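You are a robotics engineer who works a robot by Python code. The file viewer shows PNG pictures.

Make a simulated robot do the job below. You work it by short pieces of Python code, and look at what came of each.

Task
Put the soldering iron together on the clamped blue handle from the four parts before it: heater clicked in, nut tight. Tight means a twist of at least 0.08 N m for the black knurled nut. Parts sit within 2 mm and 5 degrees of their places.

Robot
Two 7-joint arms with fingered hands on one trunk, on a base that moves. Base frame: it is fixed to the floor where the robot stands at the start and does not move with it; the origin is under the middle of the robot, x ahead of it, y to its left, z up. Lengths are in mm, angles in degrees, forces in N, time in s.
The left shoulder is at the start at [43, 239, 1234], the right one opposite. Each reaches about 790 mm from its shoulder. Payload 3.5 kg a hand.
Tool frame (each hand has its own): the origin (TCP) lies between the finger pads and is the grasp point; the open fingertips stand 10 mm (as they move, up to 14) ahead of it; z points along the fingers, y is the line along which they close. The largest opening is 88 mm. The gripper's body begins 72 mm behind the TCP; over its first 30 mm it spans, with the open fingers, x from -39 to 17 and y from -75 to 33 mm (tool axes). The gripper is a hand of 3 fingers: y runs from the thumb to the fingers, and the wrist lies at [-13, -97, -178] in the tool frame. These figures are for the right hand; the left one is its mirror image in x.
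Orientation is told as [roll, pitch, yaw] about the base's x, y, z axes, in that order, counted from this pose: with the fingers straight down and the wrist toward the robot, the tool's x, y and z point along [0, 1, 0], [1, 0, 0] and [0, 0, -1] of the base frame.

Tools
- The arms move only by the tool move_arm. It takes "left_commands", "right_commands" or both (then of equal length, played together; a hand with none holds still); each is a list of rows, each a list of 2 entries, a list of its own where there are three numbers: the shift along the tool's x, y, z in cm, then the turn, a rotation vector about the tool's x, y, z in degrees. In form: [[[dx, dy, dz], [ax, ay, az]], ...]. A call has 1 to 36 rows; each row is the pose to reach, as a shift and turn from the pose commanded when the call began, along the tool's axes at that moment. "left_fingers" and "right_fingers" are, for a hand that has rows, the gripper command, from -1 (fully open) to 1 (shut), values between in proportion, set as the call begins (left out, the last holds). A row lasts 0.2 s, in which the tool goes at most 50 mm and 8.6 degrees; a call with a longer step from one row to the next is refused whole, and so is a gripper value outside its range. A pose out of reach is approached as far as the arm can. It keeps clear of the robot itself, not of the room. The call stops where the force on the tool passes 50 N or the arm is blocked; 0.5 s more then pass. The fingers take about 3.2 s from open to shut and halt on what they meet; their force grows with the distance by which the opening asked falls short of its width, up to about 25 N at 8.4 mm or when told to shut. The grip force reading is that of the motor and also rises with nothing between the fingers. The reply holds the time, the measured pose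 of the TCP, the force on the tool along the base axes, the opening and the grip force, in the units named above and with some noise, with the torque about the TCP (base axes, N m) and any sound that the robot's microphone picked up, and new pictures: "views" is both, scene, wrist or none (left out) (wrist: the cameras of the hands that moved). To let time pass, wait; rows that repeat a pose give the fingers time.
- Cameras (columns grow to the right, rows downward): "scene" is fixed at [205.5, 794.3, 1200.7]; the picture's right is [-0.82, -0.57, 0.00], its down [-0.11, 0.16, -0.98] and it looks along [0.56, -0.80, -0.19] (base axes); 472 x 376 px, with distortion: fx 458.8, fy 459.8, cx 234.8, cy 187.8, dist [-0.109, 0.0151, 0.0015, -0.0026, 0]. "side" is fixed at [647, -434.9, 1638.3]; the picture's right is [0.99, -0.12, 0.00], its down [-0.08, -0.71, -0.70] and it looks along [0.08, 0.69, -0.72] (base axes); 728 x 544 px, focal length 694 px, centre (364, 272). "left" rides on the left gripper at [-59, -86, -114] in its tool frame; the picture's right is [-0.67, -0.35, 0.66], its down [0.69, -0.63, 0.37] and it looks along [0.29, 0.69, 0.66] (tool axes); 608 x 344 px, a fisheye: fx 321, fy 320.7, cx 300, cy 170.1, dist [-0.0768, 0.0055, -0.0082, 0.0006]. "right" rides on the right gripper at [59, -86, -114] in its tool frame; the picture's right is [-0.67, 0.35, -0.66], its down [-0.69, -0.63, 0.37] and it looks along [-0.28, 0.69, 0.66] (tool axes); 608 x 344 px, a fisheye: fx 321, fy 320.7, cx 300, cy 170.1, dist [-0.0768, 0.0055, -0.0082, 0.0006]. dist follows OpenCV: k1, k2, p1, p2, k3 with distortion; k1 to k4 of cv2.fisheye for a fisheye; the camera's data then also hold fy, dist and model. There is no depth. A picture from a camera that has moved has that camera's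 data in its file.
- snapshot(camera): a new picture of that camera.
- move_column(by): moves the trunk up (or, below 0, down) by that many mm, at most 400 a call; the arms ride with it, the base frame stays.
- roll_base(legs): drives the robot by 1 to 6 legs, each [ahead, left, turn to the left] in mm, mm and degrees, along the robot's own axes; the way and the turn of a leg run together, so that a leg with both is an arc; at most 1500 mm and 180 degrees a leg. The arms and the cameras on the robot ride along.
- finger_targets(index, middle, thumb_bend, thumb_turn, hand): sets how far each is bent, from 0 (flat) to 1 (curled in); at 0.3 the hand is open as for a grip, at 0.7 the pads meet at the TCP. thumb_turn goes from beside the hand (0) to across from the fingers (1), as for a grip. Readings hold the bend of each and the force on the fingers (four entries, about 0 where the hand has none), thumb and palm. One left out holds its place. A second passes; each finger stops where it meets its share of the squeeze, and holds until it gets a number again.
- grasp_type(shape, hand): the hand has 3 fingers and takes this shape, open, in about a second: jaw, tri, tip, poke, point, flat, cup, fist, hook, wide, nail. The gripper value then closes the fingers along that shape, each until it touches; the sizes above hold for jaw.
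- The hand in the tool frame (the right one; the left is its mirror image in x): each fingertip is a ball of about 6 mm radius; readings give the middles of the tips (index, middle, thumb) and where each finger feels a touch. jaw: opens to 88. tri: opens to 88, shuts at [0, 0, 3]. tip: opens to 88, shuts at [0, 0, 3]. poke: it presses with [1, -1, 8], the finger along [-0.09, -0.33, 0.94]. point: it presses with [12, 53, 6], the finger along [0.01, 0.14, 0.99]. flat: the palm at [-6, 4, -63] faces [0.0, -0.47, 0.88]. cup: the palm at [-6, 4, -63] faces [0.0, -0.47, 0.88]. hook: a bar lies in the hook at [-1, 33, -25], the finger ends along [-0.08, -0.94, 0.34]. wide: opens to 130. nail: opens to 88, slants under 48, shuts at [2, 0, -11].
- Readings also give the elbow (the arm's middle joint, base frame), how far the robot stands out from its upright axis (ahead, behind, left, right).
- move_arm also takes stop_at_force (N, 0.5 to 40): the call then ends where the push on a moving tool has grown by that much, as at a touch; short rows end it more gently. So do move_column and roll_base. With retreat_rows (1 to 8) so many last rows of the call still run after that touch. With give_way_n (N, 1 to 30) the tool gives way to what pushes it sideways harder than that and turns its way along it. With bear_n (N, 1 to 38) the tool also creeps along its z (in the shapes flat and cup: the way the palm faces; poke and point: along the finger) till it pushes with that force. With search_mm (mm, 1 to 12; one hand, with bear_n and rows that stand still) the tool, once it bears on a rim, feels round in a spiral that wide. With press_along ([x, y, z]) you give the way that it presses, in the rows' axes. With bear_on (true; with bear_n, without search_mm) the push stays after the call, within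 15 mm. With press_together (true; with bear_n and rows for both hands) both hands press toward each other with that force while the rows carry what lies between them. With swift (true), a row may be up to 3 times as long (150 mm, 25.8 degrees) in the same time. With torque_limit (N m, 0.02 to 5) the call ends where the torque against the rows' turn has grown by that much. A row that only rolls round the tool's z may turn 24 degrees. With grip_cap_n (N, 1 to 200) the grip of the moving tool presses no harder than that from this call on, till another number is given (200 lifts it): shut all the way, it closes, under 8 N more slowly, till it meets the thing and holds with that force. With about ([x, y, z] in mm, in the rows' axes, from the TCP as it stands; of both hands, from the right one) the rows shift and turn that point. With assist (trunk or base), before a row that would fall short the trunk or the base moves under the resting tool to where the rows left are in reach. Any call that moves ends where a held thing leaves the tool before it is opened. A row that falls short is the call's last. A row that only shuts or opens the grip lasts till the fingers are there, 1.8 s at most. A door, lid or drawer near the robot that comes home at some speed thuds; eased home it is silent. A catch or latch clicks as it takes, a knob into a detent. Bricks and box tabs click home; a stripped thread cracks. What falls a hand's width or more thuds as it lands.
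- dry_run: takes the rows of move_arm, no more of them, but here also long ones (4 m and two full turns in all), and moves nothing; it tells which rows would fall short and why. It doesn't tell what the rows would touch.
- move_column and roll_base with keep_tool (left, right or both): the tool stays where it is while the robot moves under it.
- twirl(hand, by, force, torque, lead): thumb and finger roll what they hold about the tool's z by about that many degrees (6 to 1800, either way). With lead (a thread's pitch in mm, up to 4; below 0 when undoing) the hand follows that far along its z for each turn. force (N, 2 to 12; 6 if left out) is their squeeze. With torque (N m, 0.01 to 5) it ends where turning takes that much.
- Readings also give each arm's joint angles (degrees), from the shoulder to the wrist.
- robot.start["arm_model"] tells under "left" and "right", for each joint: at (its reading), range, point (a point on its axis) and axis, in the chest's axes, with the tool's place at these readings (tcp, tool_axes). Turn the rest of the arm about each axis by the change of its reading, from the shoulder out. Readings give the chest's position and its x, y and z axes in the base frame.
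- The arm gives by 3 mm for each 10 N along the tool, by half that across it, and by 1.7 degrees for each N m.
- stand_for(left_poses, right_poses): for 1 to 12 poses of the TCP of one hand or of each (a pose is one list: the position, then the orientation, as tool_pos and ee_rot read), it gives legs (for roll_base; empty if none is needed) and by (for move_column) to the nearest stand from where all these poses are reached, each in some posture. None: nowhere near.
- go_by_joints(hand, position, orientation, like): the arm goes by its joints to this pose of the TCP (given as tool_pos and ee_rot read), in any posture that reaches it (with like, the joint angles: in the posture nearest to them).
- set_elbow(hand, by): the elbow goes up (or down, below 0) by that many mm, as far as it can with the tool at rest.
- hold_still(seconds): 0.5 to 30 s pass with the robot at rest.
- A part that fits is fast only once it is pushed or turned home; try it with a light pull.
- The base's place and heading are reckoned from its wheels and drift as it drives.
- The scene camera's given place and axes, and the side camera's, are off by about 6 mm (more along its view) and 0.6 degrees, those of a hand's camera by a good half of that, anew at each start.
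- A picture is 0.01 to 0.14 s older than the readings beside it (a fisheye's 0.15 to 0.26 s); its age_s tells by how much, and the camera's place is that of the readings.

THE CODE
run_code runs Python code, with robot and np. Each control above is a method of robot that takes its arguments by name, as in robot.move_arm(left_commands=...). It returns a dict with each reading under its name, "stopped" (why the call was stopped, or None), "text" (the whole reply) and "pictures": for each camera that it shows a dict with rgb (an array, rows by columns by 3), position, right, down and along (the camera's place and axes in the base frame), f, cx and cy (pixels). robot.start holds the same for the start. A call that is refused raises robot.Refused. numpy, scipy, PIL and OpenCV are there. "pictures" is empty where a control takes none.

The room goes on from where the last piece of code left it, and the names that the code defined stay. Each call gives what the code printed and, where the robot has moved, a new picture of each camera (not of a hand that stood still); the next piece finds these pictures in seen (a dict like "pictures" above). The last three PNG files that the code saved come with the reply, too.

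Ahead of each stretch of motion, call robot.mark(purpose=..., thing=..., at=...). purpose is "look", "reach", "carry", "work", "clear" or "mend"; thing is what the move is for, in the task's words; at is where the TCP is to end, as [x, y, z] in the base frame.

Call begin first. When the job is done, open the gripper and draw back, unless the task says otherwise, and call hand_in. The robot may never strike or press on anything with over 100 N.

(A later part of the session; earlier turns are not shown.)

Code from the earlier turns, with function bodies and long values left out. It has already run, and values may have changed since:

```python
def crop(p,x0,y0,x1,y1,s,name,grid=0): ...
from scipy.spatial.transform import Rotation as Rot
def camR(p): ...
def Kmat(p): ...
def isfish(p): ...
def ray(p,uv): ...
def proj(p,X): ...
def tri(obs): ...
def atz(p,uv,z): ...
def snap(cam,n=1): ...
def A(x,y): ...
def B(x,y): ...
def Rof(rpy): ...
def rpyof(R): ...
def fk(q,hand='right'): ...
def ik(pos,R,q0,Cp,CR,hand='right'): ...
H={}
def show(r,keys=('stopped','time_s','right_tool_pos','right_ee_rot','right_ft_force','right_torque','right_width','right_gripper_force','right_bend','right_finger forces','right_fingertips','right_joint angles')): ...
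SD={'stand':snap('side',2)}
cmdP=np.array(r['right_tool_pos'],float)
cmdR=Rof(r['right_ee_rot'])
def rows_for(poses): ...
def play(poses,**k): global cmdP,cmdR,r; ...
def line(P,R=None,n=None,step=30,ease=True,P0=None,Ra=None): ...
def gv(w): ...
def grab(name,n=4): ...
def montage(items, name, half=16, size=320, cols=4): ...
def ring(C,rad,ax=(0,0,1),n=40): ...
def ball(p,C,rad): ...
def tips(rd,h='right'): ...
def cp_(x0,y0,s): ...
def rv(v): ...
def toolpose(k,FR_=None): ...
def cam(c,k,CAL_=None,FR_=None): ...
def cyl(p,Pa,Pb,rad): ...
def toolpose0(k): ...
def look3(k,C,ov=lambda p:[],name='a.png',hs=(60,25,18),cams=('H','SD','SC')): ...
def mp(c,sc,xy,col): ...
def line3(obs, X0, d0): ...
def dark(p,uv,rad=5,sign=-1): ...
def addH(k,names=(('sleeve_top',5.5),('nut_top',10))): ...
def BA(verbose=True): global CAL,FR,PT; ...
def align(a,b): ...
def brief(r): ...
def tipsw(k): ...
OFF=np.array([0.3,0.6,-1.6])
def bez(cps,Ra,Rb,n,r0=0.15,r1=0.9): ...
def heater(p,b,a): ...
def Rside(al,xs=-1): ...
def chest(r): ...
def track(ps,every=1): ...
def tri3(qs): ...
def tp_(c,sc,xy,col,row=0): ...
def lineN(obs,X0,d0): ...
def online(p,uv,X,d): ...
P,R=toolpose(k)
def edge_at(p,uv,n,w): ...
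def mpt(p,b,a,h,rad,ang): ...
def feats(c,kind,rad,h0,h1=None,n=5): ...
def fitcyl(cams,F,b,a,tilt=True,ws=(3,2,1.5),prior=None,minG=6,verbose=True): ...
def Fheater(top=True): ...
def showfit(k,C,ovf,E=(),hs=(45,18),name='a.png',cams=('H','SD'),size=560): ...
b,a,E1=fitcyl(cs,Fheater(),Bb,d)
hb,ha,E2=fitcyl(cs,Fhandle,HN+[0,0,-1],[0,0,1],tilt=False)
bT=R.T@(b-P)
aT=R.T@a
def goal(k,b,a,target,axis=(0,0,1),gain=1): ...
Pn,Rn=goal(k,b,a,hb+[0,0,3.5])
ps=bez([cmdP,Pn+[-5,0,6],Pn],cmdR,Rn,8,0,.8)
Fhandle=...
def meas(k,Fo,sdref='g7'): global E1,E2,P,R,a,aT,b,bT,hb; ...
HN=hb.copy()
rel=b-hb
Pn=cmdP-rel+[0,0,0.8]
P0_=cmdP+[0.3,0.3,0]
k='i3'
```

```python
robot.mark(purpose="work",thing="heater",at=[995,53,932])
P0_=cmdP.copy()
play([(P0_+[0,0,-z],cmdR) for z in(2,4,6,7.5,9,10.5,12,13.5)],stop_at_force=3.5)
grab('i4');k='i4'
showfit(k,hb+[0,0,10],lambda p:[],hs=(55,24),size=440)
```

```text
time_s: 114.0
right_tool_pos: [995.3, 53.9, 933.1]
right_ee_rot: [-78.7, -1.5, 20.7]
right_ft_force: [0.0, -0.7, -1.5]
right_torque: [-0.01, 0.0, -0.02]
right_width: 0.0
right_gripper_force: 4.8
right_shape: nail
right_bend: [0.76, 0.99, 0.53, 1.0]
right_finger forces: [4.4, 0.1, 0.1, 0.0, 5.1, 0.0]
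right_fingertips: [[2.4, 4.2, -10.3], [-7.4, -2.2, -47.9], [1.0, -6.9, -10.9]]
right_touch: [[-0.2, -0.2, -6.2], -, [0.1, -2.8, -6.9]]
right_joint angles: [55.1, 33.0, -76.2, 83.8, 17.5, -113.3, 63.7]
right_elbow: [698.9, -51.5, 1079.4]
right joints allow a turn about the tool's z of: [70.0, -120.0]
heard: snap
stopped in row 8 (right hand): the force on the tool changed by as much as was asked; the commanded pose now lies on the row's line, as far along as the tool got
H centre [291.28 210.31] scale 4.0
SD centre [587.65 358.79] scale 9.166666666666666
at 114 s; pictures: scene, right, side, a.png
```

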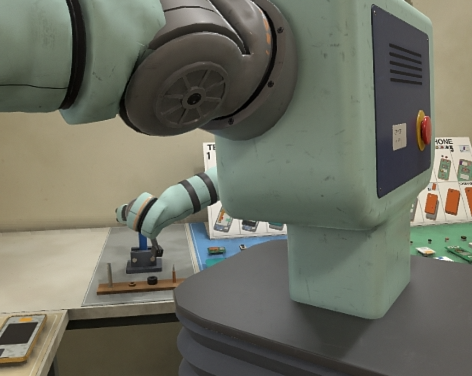

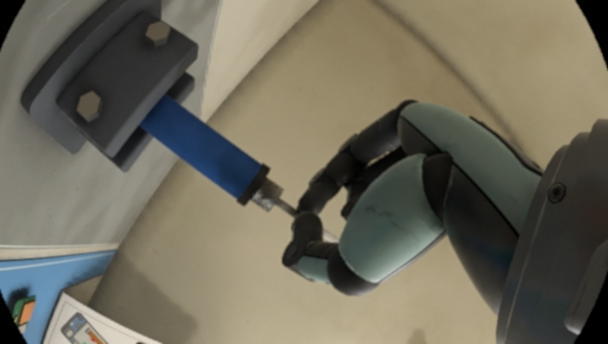

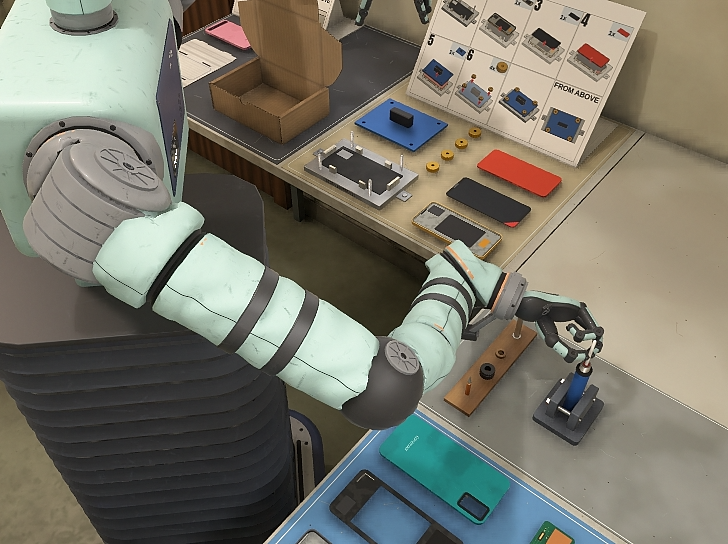

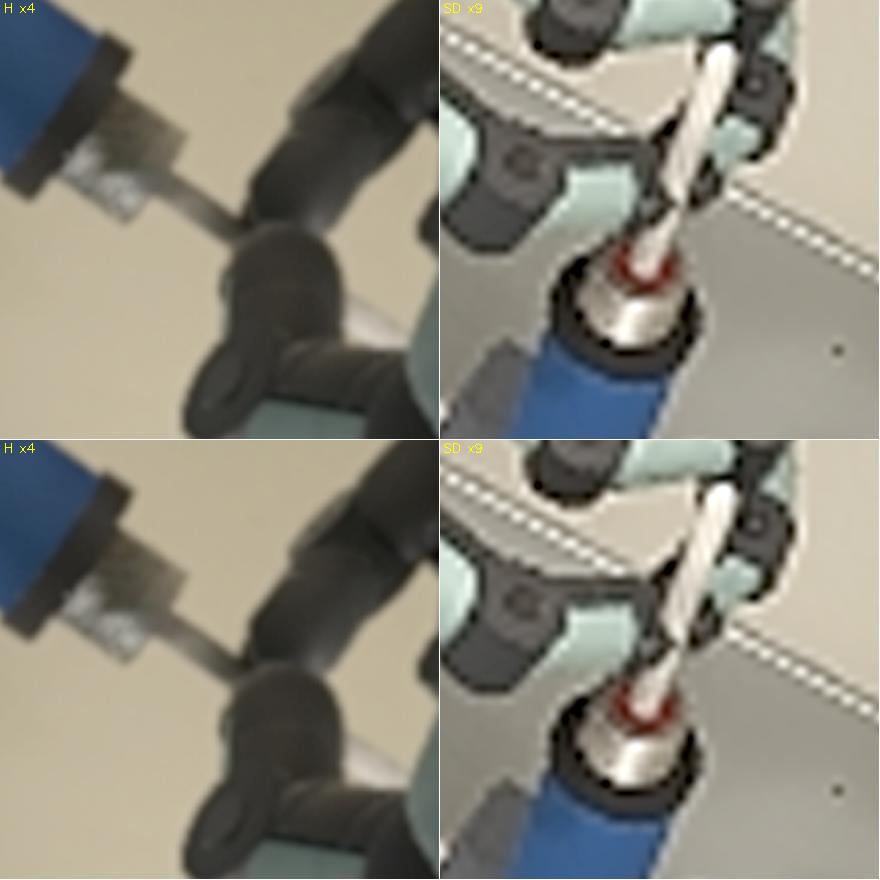

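```python
P0_=cmdP.copy()
play([(P0_+[0,0,z],cmdR) for z in(0.6,1.2,1.8,1.8,1.8)],stop_at_force=2)
grab('i5');k='i5'
montage([(H[q],(285,205),q,[],45) for q in('i4','i5')]+[(SD[q],(588,357),q,[],24) for q in('i4','i5')],'a.png',size=440,cols=2)
```

```text
time_s: 115.5
right_tool_pos: [995.8, 54.2, 935.4]
right_ee_rot: [-78.8, -1.5, 20.7]
right_ft_force: [-1.3, 0.0, -1.5]
right_mean force: [0.58, -0.04, -2.97]
right_torque: [-0.01, 0.0, 0.01]
right_width: 0.0
right_gripper_force: 5.1
right_shape: nail
right_bend: [0.76, 0.99, 0.53, 1.0]
right_finger forces: [4.2, 0.0, 0.0, 0.1, 4.9, 0.1]
right_fingertips: [[2.7, 3.8, -11.4], [-7.4, -2.2, -47.9], [2.5, -7.0, -11.6]]
right_touch: [[0.4, 0.5, -6.3], -, [0.6, -2.9, -6.8]]
right_joint angles: [55.1, 33.0, -76.0, 84.0, 17.5, -113.5, 63.5]
right_elbow: [698.9, -51.5, 1079.4]
right joints allow a turn about the tool's z of: [70.0, -120.0]
stopped in row 5 (right hand): the force on the tool changed by as much as was asked; the commanded pose now lies on the row's line, as far along as the tool got
at 116 s; pictures: scene, side, a.png
```

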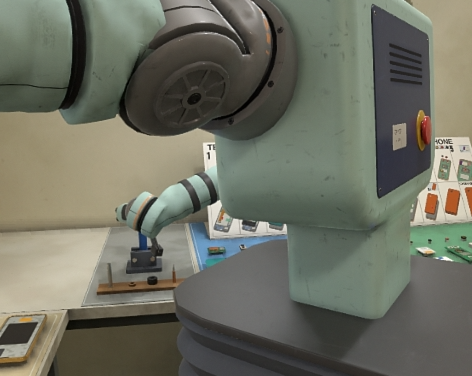

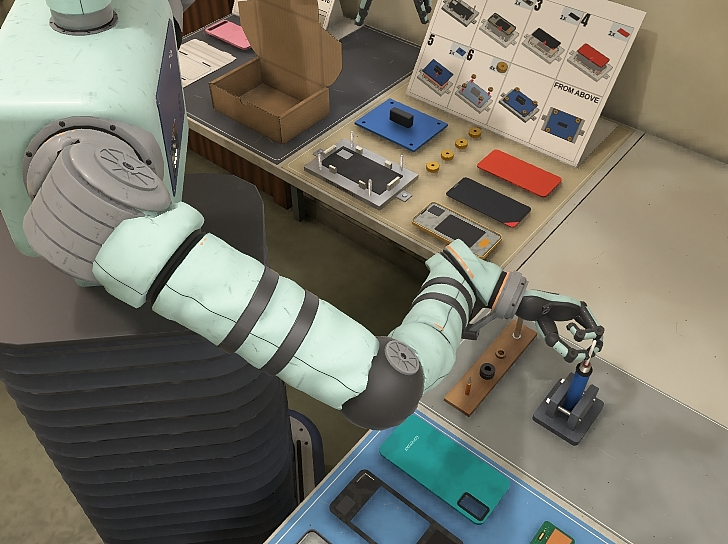

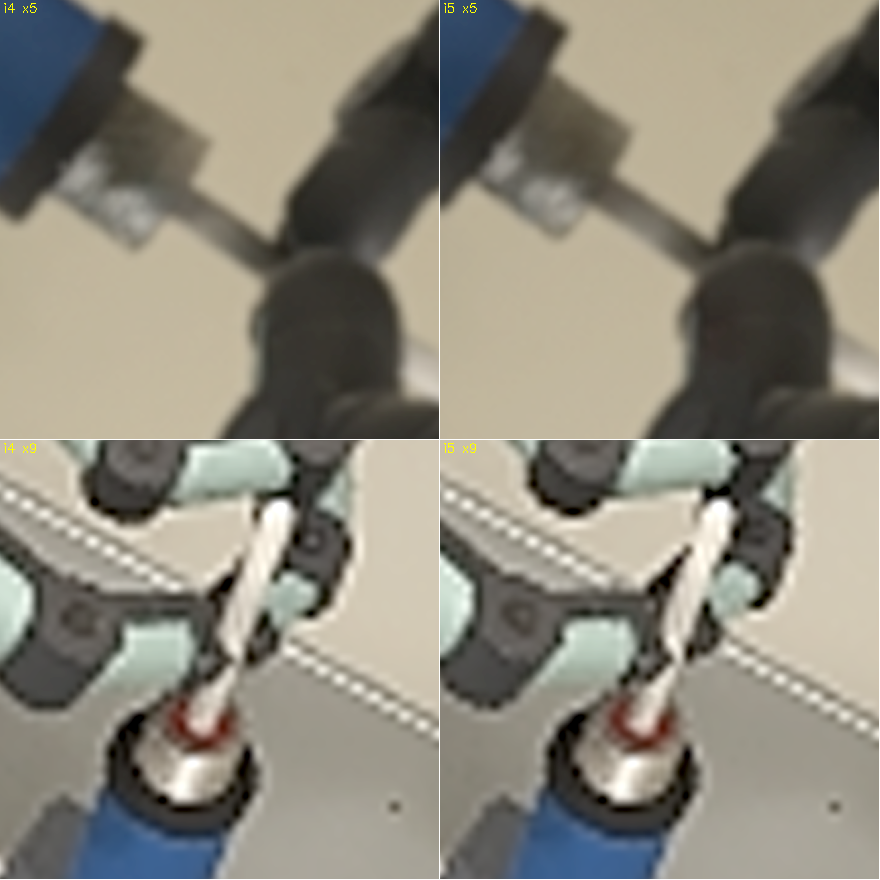

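```python
robot.mark(purpose="clear",thing="heater",at=(cmdP-cmdR[:,2]*25).round(0).tolist())
z_=cmdR[:,2].copy();P0_=cmdP.copy()
play([(P0_,cmdR)]*3+[(P0_-z_*s,cmdR) for s in(3,10,20,25)],right_fingers=gv(20))
grab('j0');k='j0';cs={c:cam(c,k) for c in('H','SD','SC')}
TP=np.array([855.3,102.4,809.3])
robot.mark(purpose="reach",thing="copper tip",at=[854,104,833])
Pt=TP+[-1.5,2,85]+OFF
play(bez([cmdP,cmdP-z_*40+[-20,0,15],Pt+[20,0,50],Pt],cmdR,Rof([0,-2,0]),17,0,1),right_fingers=gv(60))
r=robot.grasp_type(shape='jaw',hand='right');brief(r)
grab('t0');k='t0';cs={c:cam(c,k) for c in('H','SD','SC')};P,R=toolpose(k)
Ft=feats('H','side',3.2,3,22,6)+feats('H','near',3.2,0)+feats('SD','side',3.2,3,22,6)+feats('SD','near',3.2,0)+feats('SC','side',3.2,3,22,6)
b,a,E1=fitcyl(cs,Ft,TP,[0,0,1],tilt=False);print(P,cmdP)
def tipm(p,b,a): return cyl(p,b+a*26,b,3.2)+[proj(p,b+a*42)]
showfit(k,TP+[0,0,20],lambda p:tipm(p,b,a),E1,hs=(35,18,16),cams=('H','SD','SC'),size=440)
showfit('j0',hb+[0,0,22],lambda p:[],hs=(80,30),name='b.png',size=440)
```

```text
time_s: 118.0
right_tool_pos: [985.9, 77.4, 940.1]
right_ee_rot: [-78.8, -1.5, 20.7]
right_ft_force: [0.9, -0.5, -0.1]
right_torque: [0.02, -0.02, 0.0]
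right_width: 20.2
right_gripper_force: 0.1
right_shape: nail
right_bend: [0.71, 0.93, 0.5, 1.0]
right_finger forces: [0.0, 0.0, 0.0, 0.0, 0.0, 0.1]
right_fingertips: [[2.2, 16.3, -11.2], [-6.9, -3.2, -39.9], [2.4, -16.0, -11.9]]
right_joint angles: [54.3, 30.0, -74.0, 84.8, 17.8, -117.4, 63.0]
right_elbow: [696.1, -35.8, 1070.4]
right joints allow a turn about the tool's z of: [70.0, -120.0]
time_s: 121.9
right_tool_pos: [852.8, 104.3, 892.9]
right_ee_rot: [-0.2, -2.0, 0.0]
right_ft_force: [0.0, 0.8, -0.3]
right_torque: [-0.03, -0.01, 0.0]
right_width: 60.2
right_gripper_force: 0.1
right_shape: nail
right_bend: [0.45, 0.93, 0.38, 1.0]
right_finger forces: [0.0, 0.0, 0.1, 0.1, 0.0, 0.1]
right_fingertips: [[0.4, 35.0, -4.1], [-6.9, -3.2, -39.9], [0.2, -36.9, -4.3]]
right_joint angles: [21.5, 39.4, -34.4, 120.6, 44.0, -98.3, 81.0]
right_elbow: [562.6, -121.4, 1007.1]
right joints allow a turn about the tool's z of: [70.0, -300.0]
right_tool_pos: [852.8, 104.3, 892.9]
right_ee_rot: [-0.2, -2.0, 0.0]
right_ft_force: [-0.1, 0.1, 0.2]
right_torque: [-0.02, 0.01, -0.02]
right_width: 84.8
right_gripper_force: 0.0
right_shape: jaw
right_bend: [0.31, 0.35, 0.31, 0.97]
right_finger forces: [0.0, 0.0, 0.1, 0.1, 0.0, 0.1]
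right_fingertips: [[5.4, 48.8, 2.0], [-9.1, 43.4, 3.6], [1.2, -50.1, 2.0]]
fit [855.63 102.61 810.94] tilt [0. 0.] rms 0.38 46 / 46 {('H', 3.2): 3.08, ('SC', 3.2): 2.89, ('SD', 3.2): 3.23}
[852.95 104.53 893.14] [854.1 105.  892.7]
H centre [233.58 247.84] scale 6.285714285714286
SD centre [467.96 385.36] scale 12.222222222222221
SC centre [173.54 273.41] scale 13.75
H centre [274.57 236.16] scale 2.75
SD centre [589.85 353.09] scale 7.333333333333333
at 123 s; pictures: scene, right, side, a.png, b.png
```

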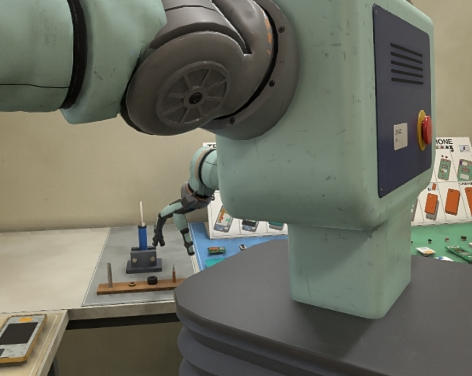

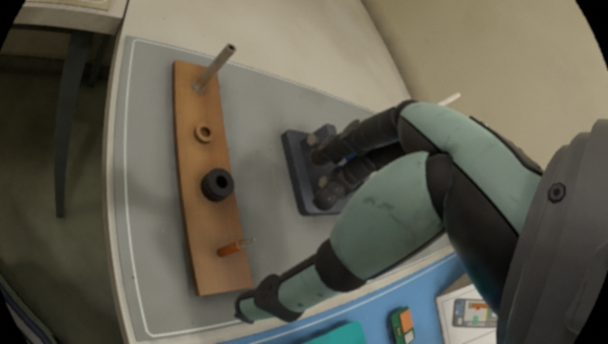

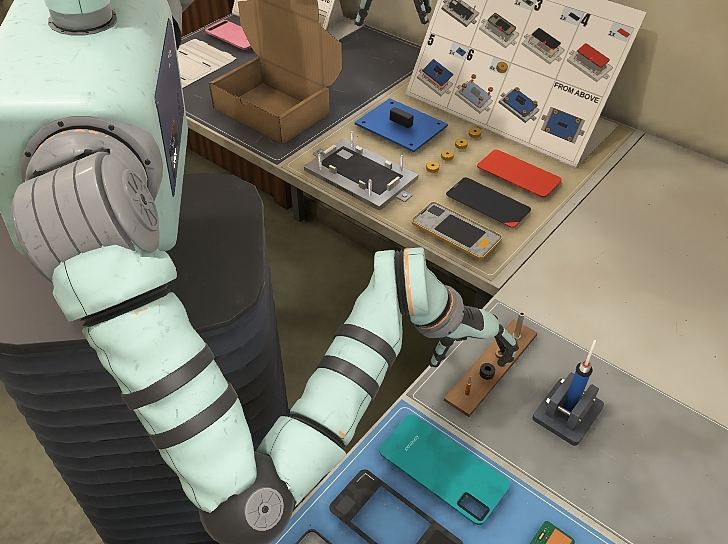

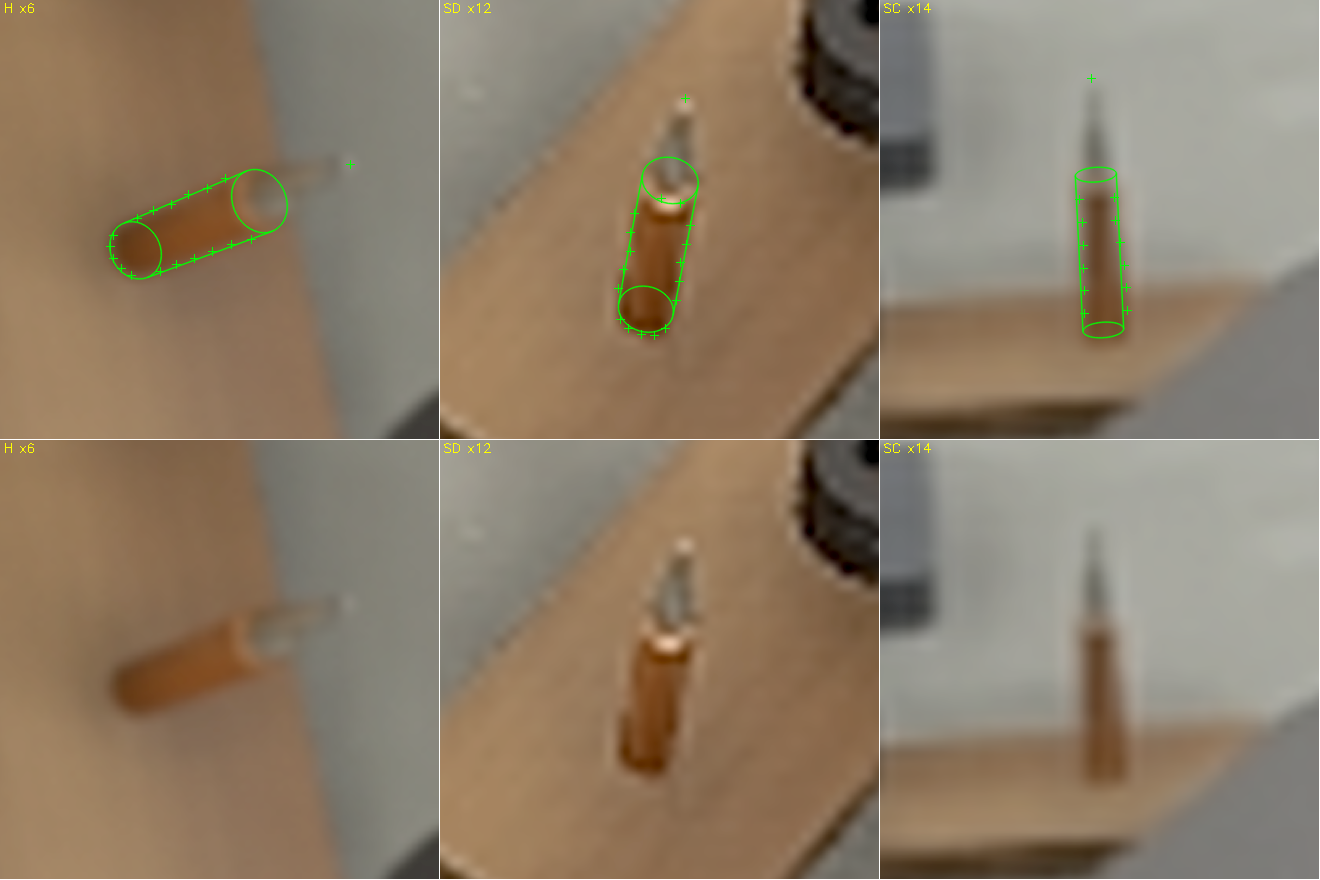

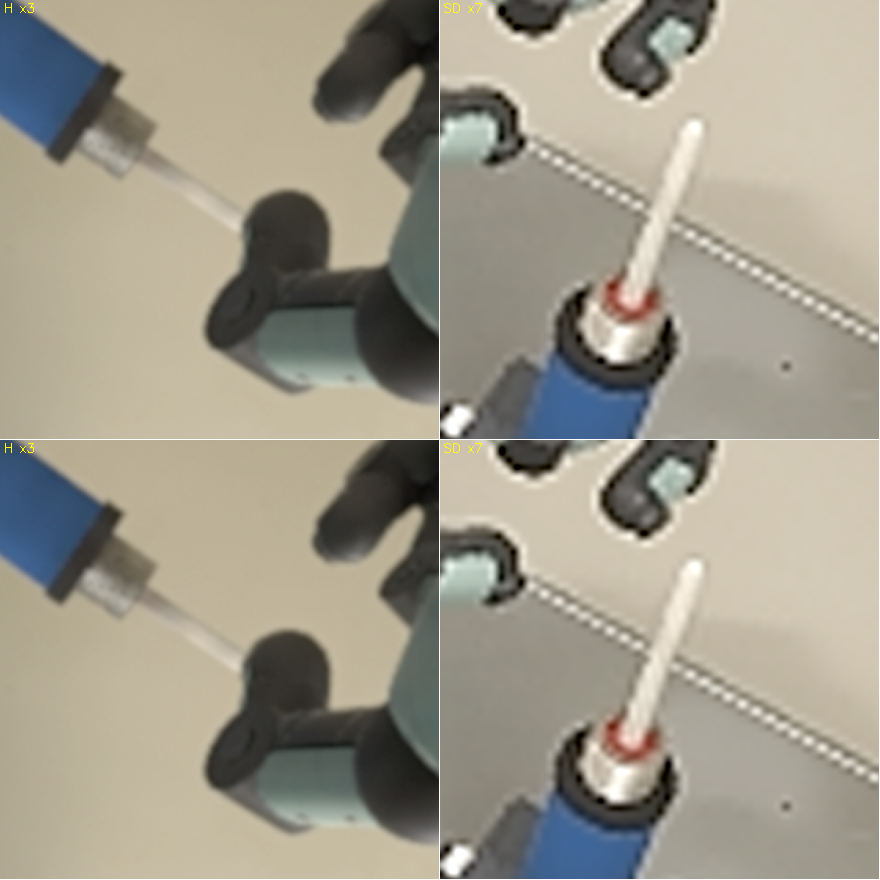

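```python
TP=np.array([855.5,102.5,810.])
Pn=np.array([854.7,105.1,831.2])
n=13;ps=[(cmdP+(Pn-cmdP)*(lambda s:s*s*(3-2*s))((i/n)**1.3),cmdR) for i in range(1,n+1)]
play(ps+ps[-1:],right_fingers=gv(13),grip_cap_n=8)
grab('t1');k='t1';cs={c:cam(c,k) for c in('H','SD','SC')};P,R=toolpose(k)
Ft=feats('H','side',3.2,3,22,6)+feats('SD','side',3.2,3,22,6)+feats('SD','near',3.2,0)
b,a,E1=fitcyl(cs,Ft,TP,[0,0,1],tilt=False,prior=[.01,.01,.5]);print(P,cmdP,R.T@(b+[0,0,19.5]-P))
def tipm(p,b,a): return cyl(p,b+a*25,b,3.2)+[proj(p,b+a*41.5)]
showfit(k,TP+[0,0,20],lambda p:tipm(p,b,a)+[ball(p,t,5.3) for t in tipsw(k)],E1,hs=(50,22,16),cams=('H','SD','SC'),size=440)
```

```text
time_s: 127.2
right_tool_pos: [853.9, 104.4, 832.5]
right_ee_rot: [-0.2, -2.0, 0.0]
right_ft_force: [0.0, -1.3, 0.0]
right_torque: [-0.02, -0.04, 0.0]
right_width: 12.3
right_gripper_force: 0.0
right_shape: jaw
right_bend: [0.64, 0.64, 0.65, 1.0]
right_finger forces: [0.0, 0.0, 0.0, 0.1, 0.0, 0.0]
right_fingertips: [[4.9, 12.5, 3.3], [-8.9, 13.1, 2.5], [0.3, -12.1, 2.1]]
right_joint angles: [19.2, 38.4, -39.7, 112.3, 33.4, -85.1, 78.4]
right_elbow: [549.6, -116.6, 996.9]
right joints allow a turn about the tool's z of: [80.0, -290.0]
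fit [855.54 102.9  809.72] tilt [0. 0.] rms 0.56 27 / 29 {('H', 3.2): 2.36, ('SD', 3.2): 3.0}
[854.07 104.54 832.23] [854.7 105.1 831.2] [-1.63  1.36  3.07]
H centre [297.38 222.53] scale 4.4
SD centre [468.14 385.  ] scale 10.0
SC centre [173.43 273.1 ] scale 13.75
at 127 s; pictures: scene, right, side, a.png
```

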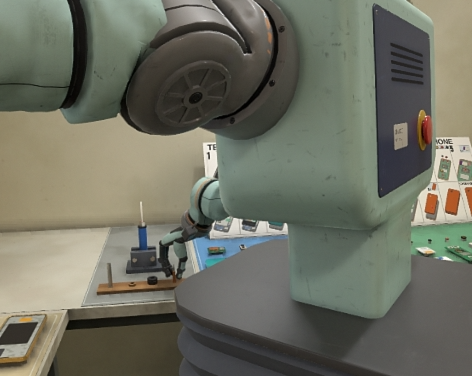

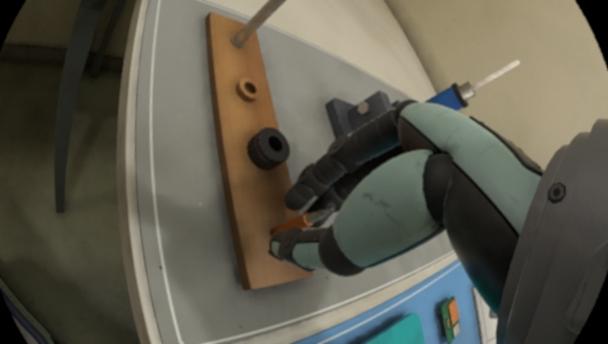

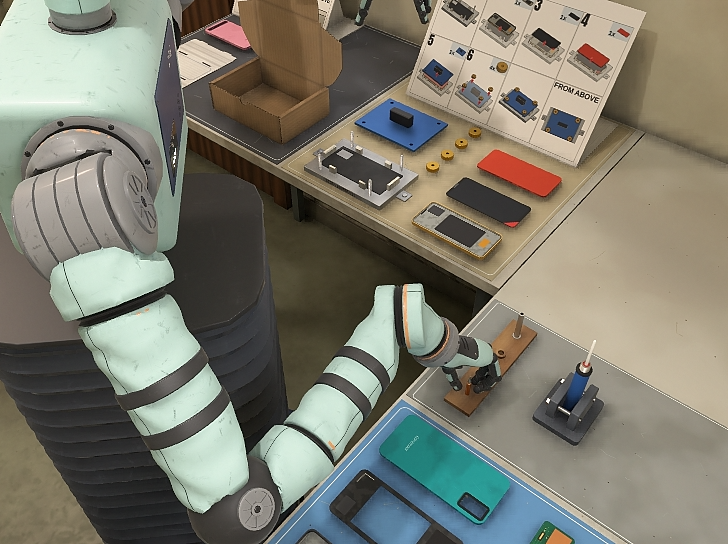

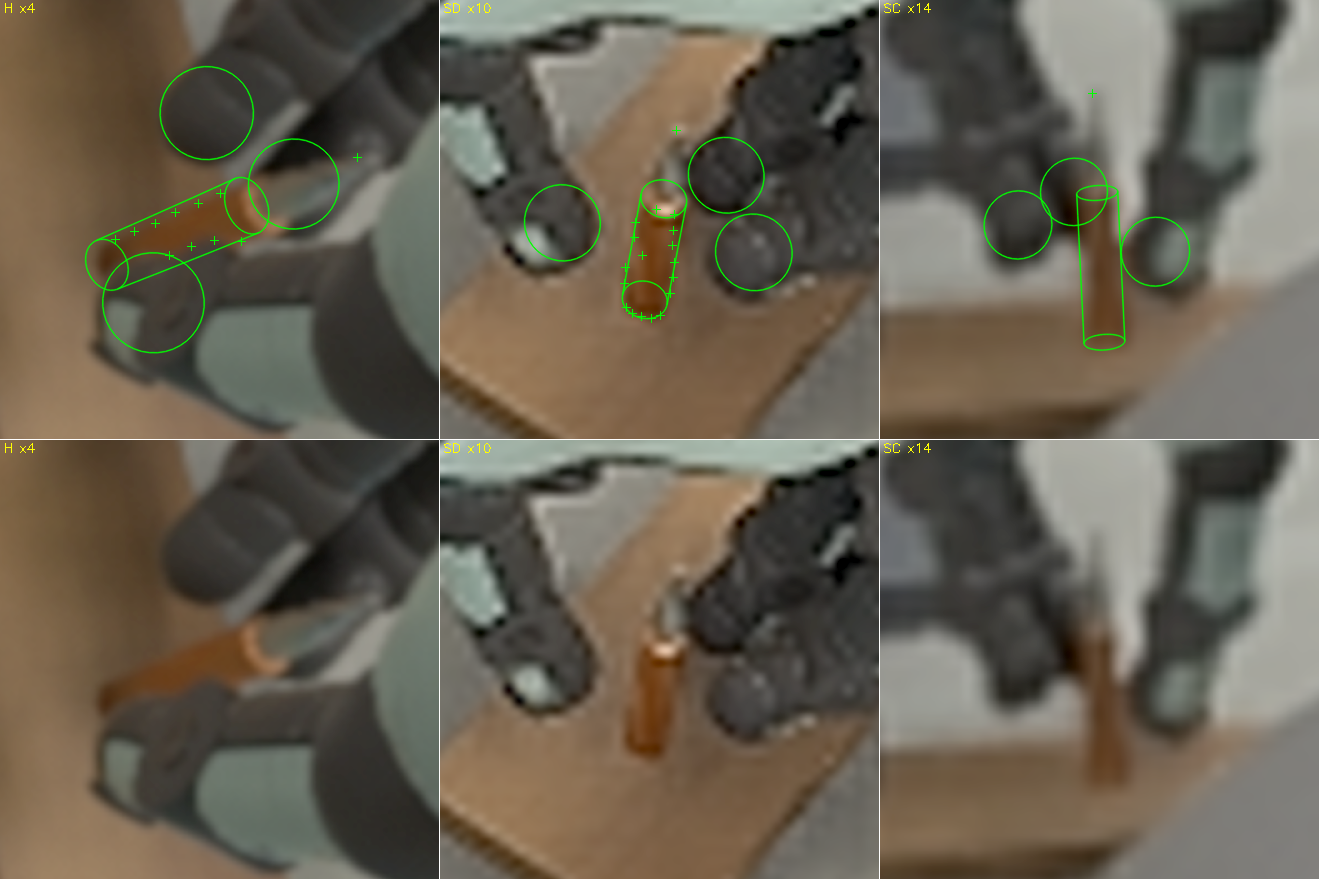

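```python
r=robot.finger_targets(index=0.698,middle=0.702,thumb_bend=0.705,hand='right');brief(r)
r=robot.hold_still(seconds=0.5);brief(r)
grab('t2');k='t2'
showfit(k,TP+[0,0,20],lambda p:tipm(p,b,a),hs=(50,22,16),cams=('H','SD','SC'),size=440)
```

```text
right_tool_pos: [853.9, 104.5, 832.6]
right_ee_rot: [-0.2, -2.0, 0.0]
right_ft_force: [-0.2, 0.1, 0.3]
right_mean force: [-0.08, -0.13, -0.06]
right_torque: [0.01, -0.03, -0.02]
right_width: 0.1
right_gripper_force: 0.4
right_shape: fingers
right_bend: [0.69, 0.69, 0.7, 1.0]
right_finger forces: [0.2, 0.2, 0.1, 0.0, 0.2, 0.1]
right_fingertips: [[5.4, 7.4, 4.3], [-9.5, 6.9, 2.4], [0.8, -7.2, 2.9]]
right_tool_pos: [853.9, 104.5, 832.6]
right_ee_rot: [-0.2, -2.0, 0.0]
right_ft_force: [0.1, 0.7, 0.4]
right_mean force: [-0.31, 0.18, 0.52]
right_torque: [-0.01, 0.02, 0.02]
right_width: 0.3
right_gripper_force: 0.2
right_shape: fingers
right_bend: [0.69, 0.7, 0.7, 1.0]
right_finger forces: [0.1, 0.2, 0.1, 0.0, 0.3, 0.1]
right_fingertips: [[5.4, 7.4, 4.3], [-9.3, 6.6, 3.0], [0.2, -8.0, 3.2]]
H centre [297.42 222.62] scale 4.4
SD centre [468.14 385.  ] scale 10.0
SC centre [173.43 273.1 ] scale 13.75
at 129 s; pictures: scene, right, side, a.png
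```

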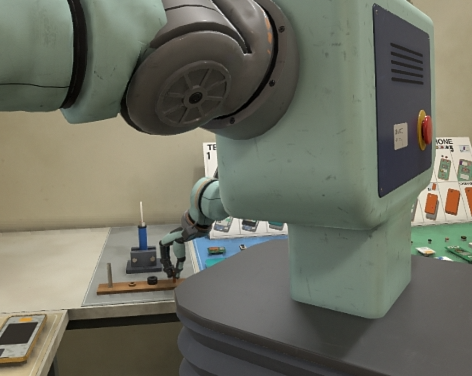

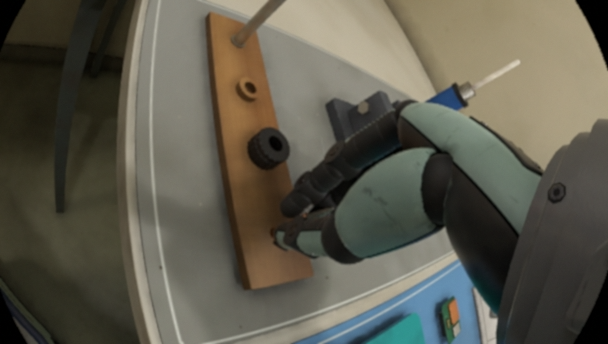

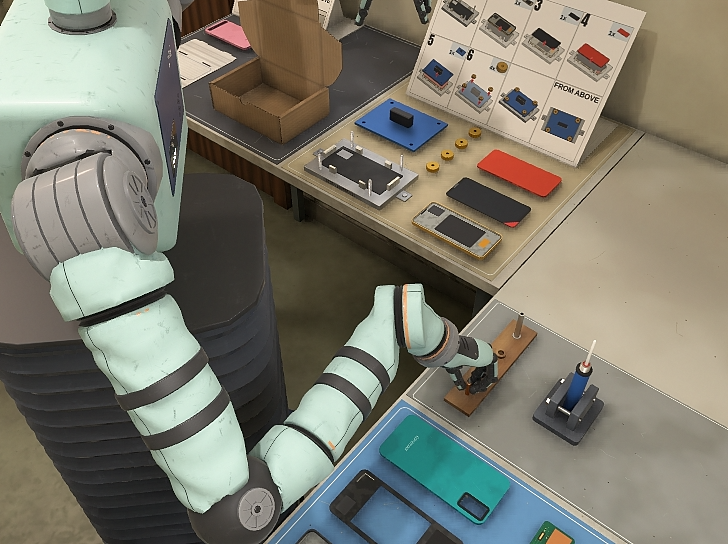

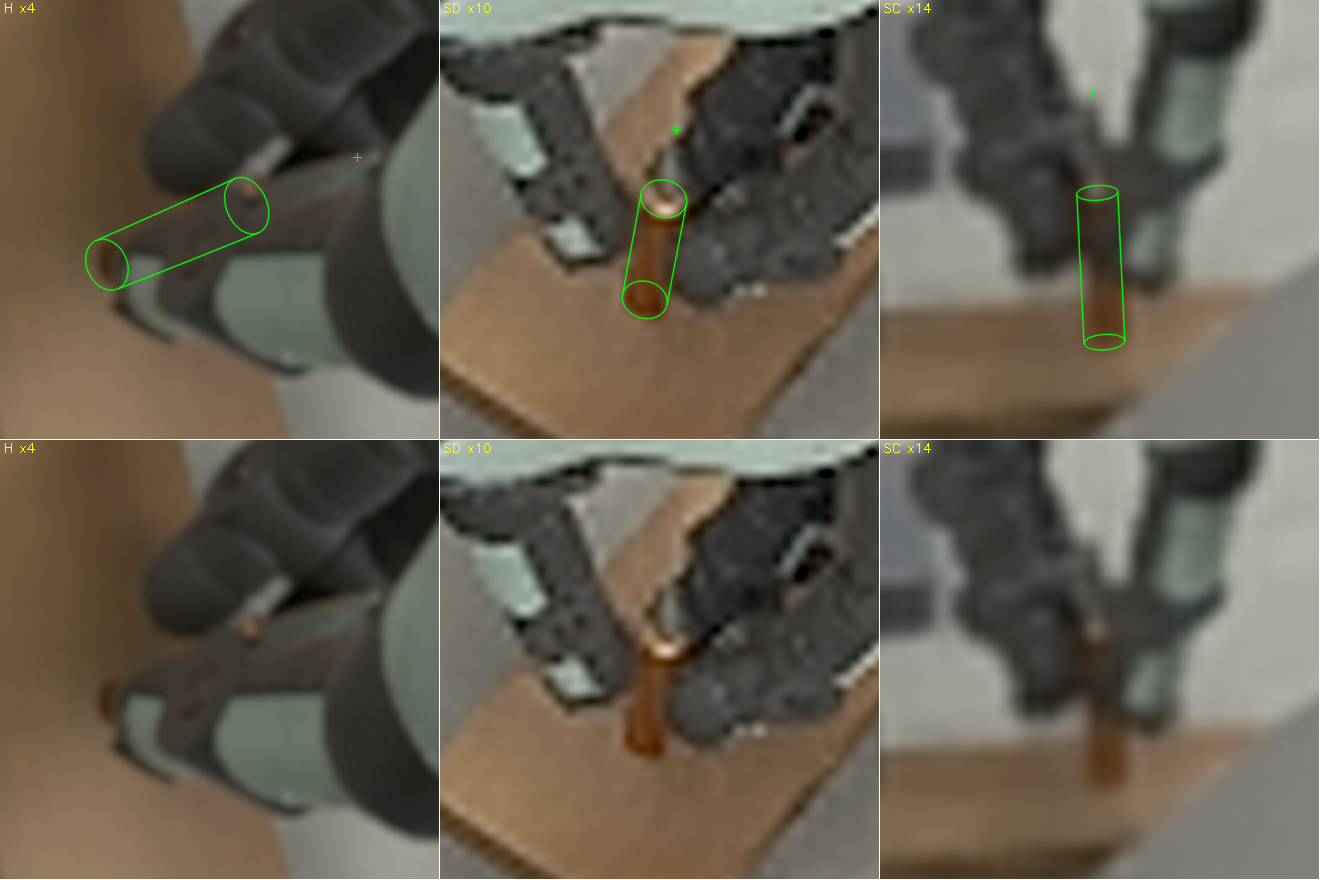

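```python
r=robot.finger_targets(index=0.708,middle=0.708,thumb_bend=0.716,hand='right');brief(r)
r=robot.hold_still(seconds=0.5);brief(r)
grab('t3');k='t3'
showfit(k,TP+[0,0,20],lambda p:tipm(p,b,a),hs=(50,22,16),cams=('H','SD','SC'),size=440)
```

```text
right_tool_pos: [854.0, 104.4, 832.5]
right_ee_rot: [-0.2, -2.0, 0.0]
right_ft_force: [0.7, 0.8, 0.2]
right_mean force: [-0.19, -0.27, 0.16]
right_torque: [0.0, 0.02, -0.01]
right_width: 0.1
right_gripper_force: 3.5
right_shape: fingers
right_bend: [0.7, 0.7, 0.69, 1.0]
right_finger forces: [2.4, 3.2, 0.0, 0.1, 1.5, 0.0]
right_fingertips: [[5.2, 5.0, 2.6], [-9.6, 4.9, 3.1], [-0.1, -4.7, 1.9]]
right_touch: [[-0.4, 4.5, 2.4], [-4.8, 3.4, 3.5], [-1.1, 0.1, 2.6]]
right_tool_pos: [853.9, 104.5, 832.6]
right_ee_rot: [-0.2, -2.0, 0.0]
right_ft_force: [0.2, 0.3, -0.5]
right_mean force: [0.62, 0.41, -0.46]
right_torque: [-0.01, 0.01, -0.02]
right_width: 0.1
right_gripper_force: 3.9
right_shape: fingers
right_bend: [0.7, 0.7, 0.69, 1.0]
right_finger forces: [2.4, 3.4, 0.0, 0.0, 1.8, 0.1]
right_fingertips: [[4.4, 6.0, 3.1], [-9.6, 4.9, 3.1], [0.5, -6.6, 1.6]]
right_touch: [[0.9, 3.1, 3.7], [-4.8, 3.3, 2.6], [-1.8, -1.1, 2.2]]
H centre [297.42 222.63] scale 4.4
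SD centre [468.14 385.  ] scale 10.0
SC centre [173.43 273.1 ] scale 13.75
at 130 s; pictures: scene, side, a.png
```

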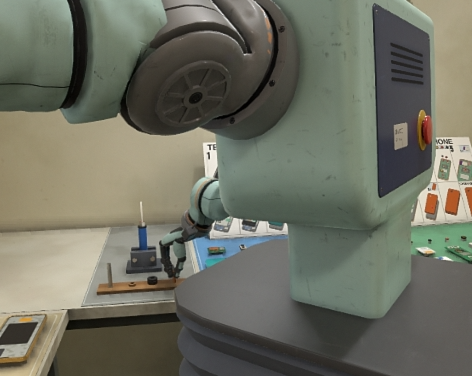

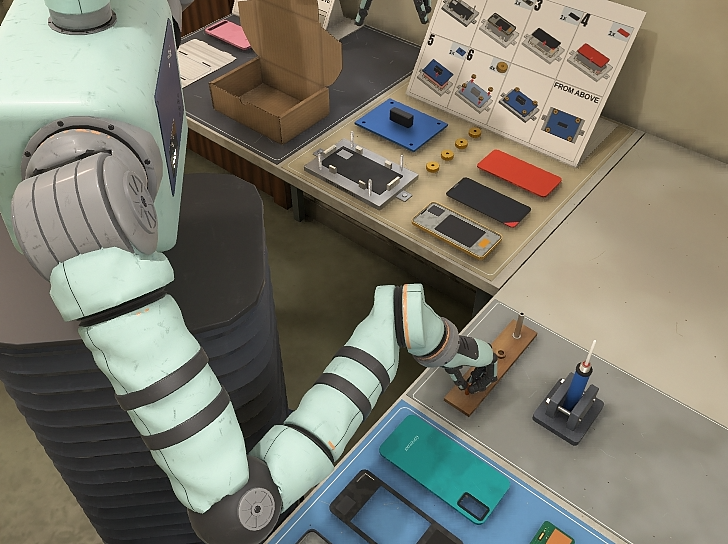

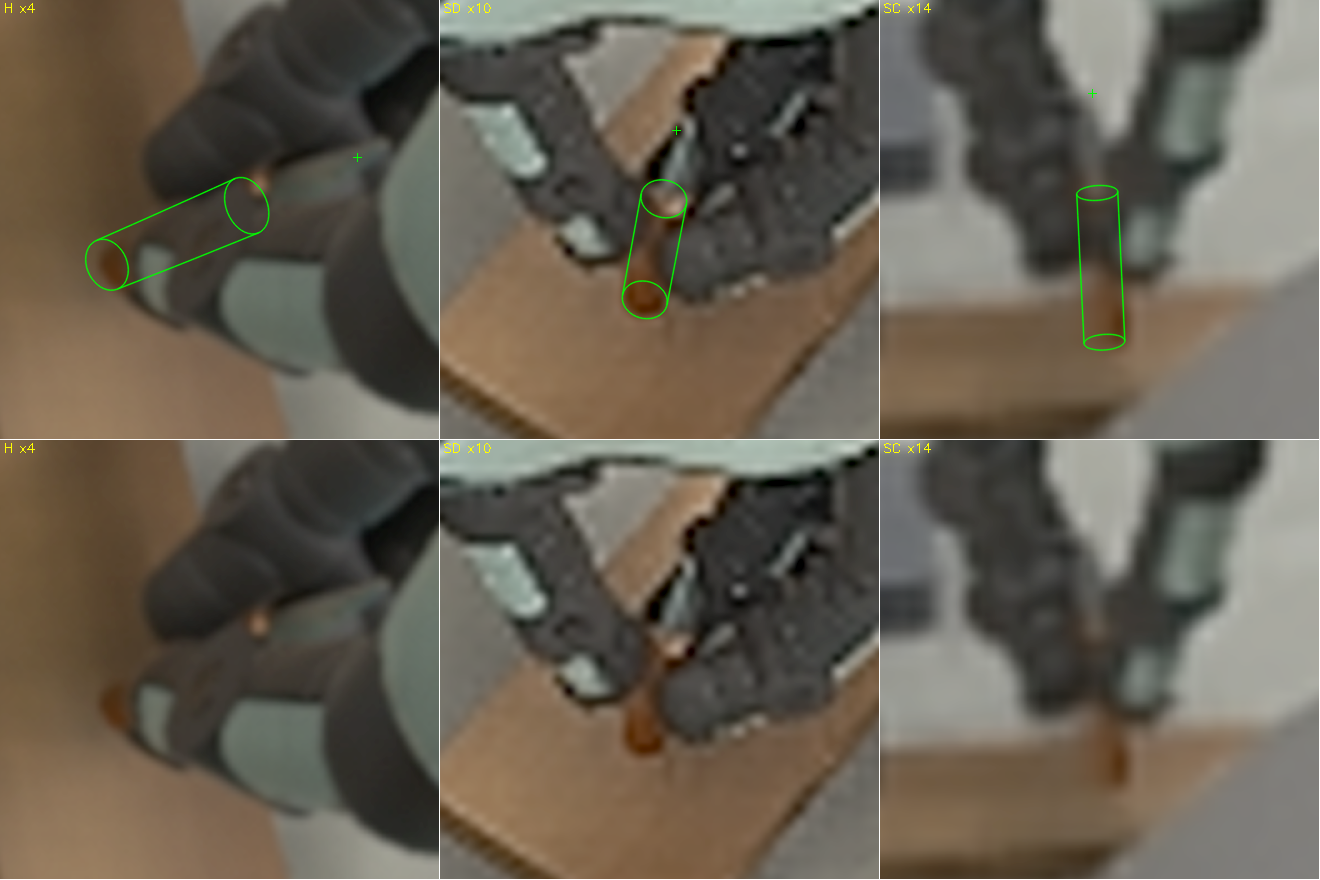

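```python
robot.mark(purpose="carry",thing="copper tip",at=[988,61,966])
P0_=cmdP.copy()
play([(P0_+[0,0,z],cmdR) for z in(3,9,17,25,31,34,34)])
grab('t4');k='t4';P,R=toolpose(k)
showfit(k,P+[0,0,-22],lambda p:[],hs=(60,28,20),cams=('H','SD','SC'),size=440)
```

```text
time_s: 131.9
right_tool_pos: [854.7, 103.7, 865.9]
right_ee_rot: [-0.2, -2.0, 0.0]
right_ft_force: [-0.4, -0.2, 0.0]
right_torque: [0.01, 0.0, -0.01]
right_width: 0.1
right_gripper_force: 3.8
right_shape: fingers
right_bend: [0.7, 0.7, 0.69, 1.0]
right_finger forces: [2.3, 3.3, 0.0, 0.0, 1.9, 0.1]
right_fingertips: [[4.4, 6.0, 3.1], [-9.6, 4.9, 3.1], [0.5, -6.6, 1.6]]
right_touch: [[1.5, 3.3, 1.9], [-4.4, 3.9, 3.1], [-0.7, -1.2, 1.9]]
right_joint angles: [20.3, 39.0, -36.7, 117.0, 39.0, -92.2, 79.4]
right_elbow: [559.8, -118.7, 1003.3]
right joints allow a turn about the tool's z of: [70.0, -290.0]
H centre [268.94 232.42] scale 3.6666666666666665
SD centre [468.32 378.48] scale 7.857142857142857
SC centre [172.96 267.42] scale 11.0
at 132 s; pictures: scene, right, side, a.png
```

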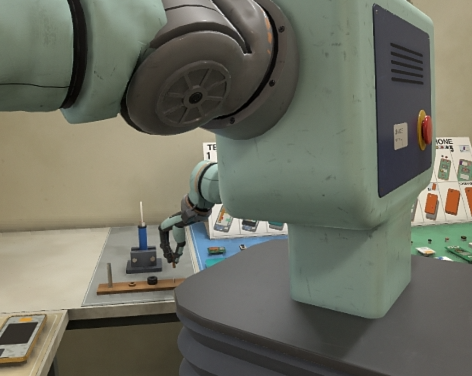

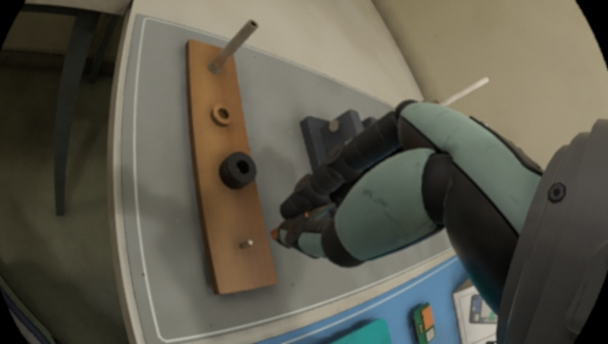

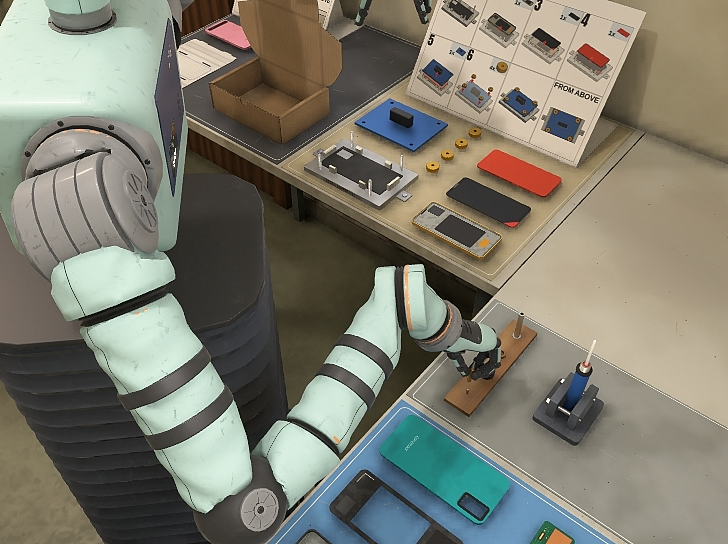

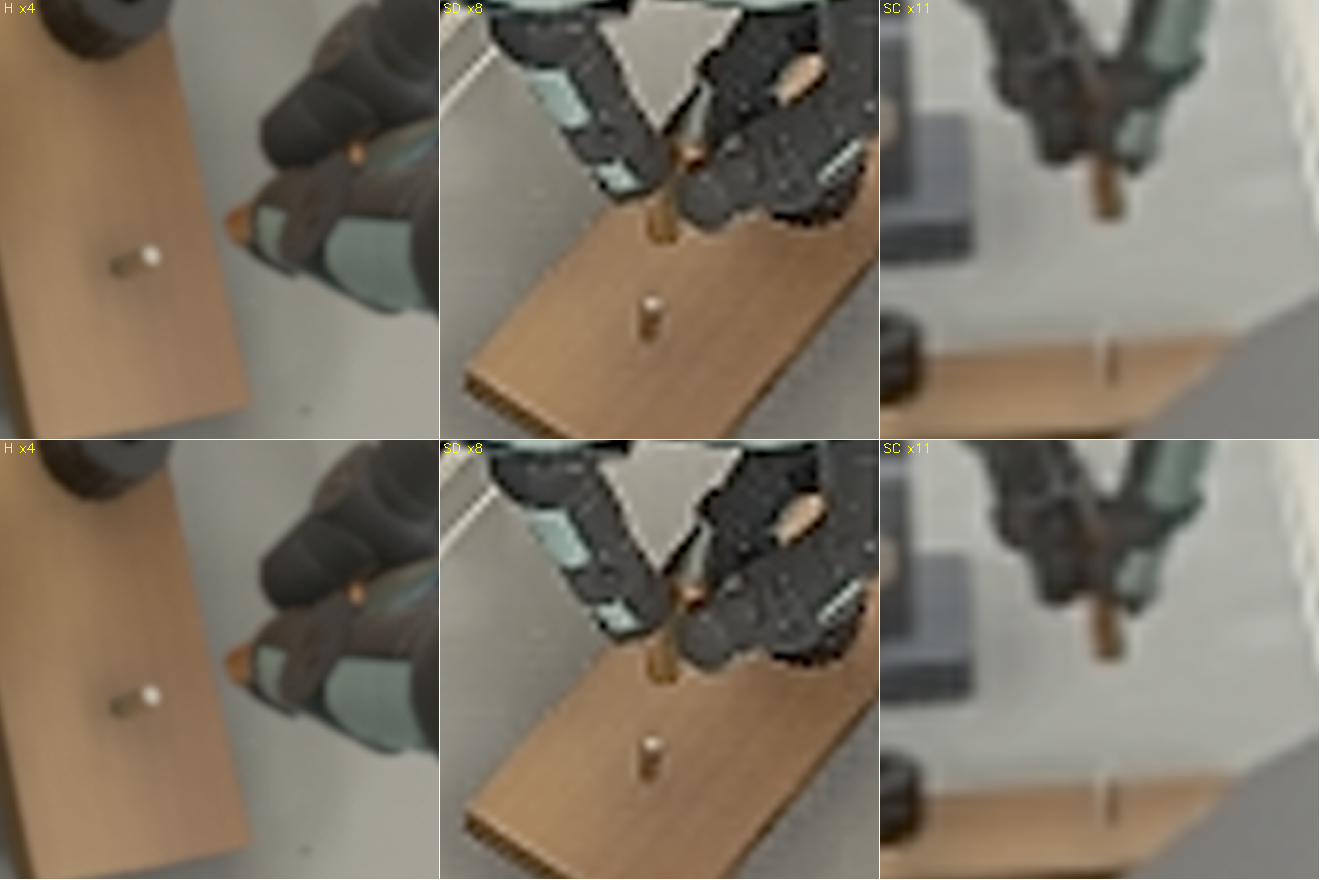

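```python
k='t4';cs={c:cam(c,k) for c in('H','SD','SC')};cH,cD,cC=[268.94,232.42],[468.32,378.48],[172.96,267.42]
ob=[(cs['SC'],mp(cC,11,xy,2)) for xy in[(1109,219),(1103,170)]]+[(cs['H'],mp(cH,3.667,(243,222),0)),(cs['H'],mp([297.42,222.63],4.4,(385,148),0))]+[(cs['SD'],mp(cD,7.857,xy,1)) for xy in[(663,230),(688,150),(703,88)]]
X,d,e=lineN(ob,P+R@[-2,2,3],[0,0,1]);b=online(*ob[0],X,d);a=d;bT=R.T@(b-P);aT=R.T@a;print(e,b,np.degrees(a),bT,R.T@(X-P))
c0={c:cam(c,'t1') for c in('H','SD','SC')}
Frod=sum([feats(c,'side',1.9,-40,-4,8) for c in('H','SD','SC')],[])+feats('H','near',1.9,0,n=3)
ht,hax,E2=fitcyl(c0,Frod,[990.6,59,965.5],[0,0,1])
Pn,Rn=goal(k,b,a,ht+[0,0,6]);print(Pn,rpyof(Rn))
showfit('t1',ht-[0,0,20],lambda p:[],E2,hs=(45,28,20),cams=('H','SD','SC'),size=440,name='b.png')
ps=bez([cmdP,cmdP+[10,0,110],Pn+[-30,8,25],Pn],cmdR,Rn,14)
play(ps+ps[-1:]*2)
grab('t5',6);k='t5';P,R=toolpose(k);print(P,cmdP)
showfit(k,ht+[0,0,6],lambda p:tipm(p,P+R@bT,R@aT)+cyl(p,ht,ht-hax*45,1.9),hs=(45,22,18),cams=('H','SD','SC'),size=440)
```

```text
[ 0.29 -0.09 -0.23  0.04 -0.06  0.28 -0.17] [854.64 101.91 843.07] [ 3.15 -0.61 57.21] [-2.08 -0.73 22.61] [-2.37  1.02  2.97]
fit [990.02  58.63 965.43] tilt [-0.19  0.35] rms 0.18 51 / 51 {('H', 1.9): 1.87, ('SC', 1.9): 2.07, ('SD', 1.9): 1.6}
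[988.83  62.06 993.5 ] [-0.61 -5.15  0.04]
H centre [499.5  72. ] scale 4.888888888888889
SD centre [590.56 350.32] scale 7.857142857142857
SC centre [141.04 209.36] scale 11.0
time_s: 135.2
right_tool_pos: [988.0, 61.8, 991.6]
right_ee_rot: [-0.6, -4.9, 0.2]
right_ft_force: [0.1, 0.3, 0.3]
right_mean force: [0.22, -0.1, 0.08]
right_torque: [-0.01, -0.01, 0.01]
right_width: 0.1
right_gripper_force: 3.3
right_shape: fingers
right_bend: [0.7, 0.7, 0.69, 1.0]
right_finger forces: [2.2, 3.2, 0.0, 0.0, 2.0, 0.0]
right_fingertips: [[4.4, 6.0, 3.1], [-9.6, 4.9, 3.1], [0.5, -6.6, 1.6]]
right_touch: [[1.6, 2.8, 3.0], [-4.6, 4.0, 2.9], [-1.2, -0.7, 2.2]]
right_joint angles: [41.7, 40.5, -25.4, 100.0, 58.2, -95.8, 66.8]
right_elbow: [656.8, -108.2, 1069.3]
right joints allow a turn about the tool's z of: [120.0, -130.0]
[987.96  61.63 992.84] [988.83  62.06 993.5 ]
H centre [274.02 234.19] scale 4.888888888888889
SD centre [595.53 337.44] scale 10.0
SC centre [140.42 198.54] scale 12.222222222222221
at 135 s; pictures: scene, right, side, b.png, a.png
```

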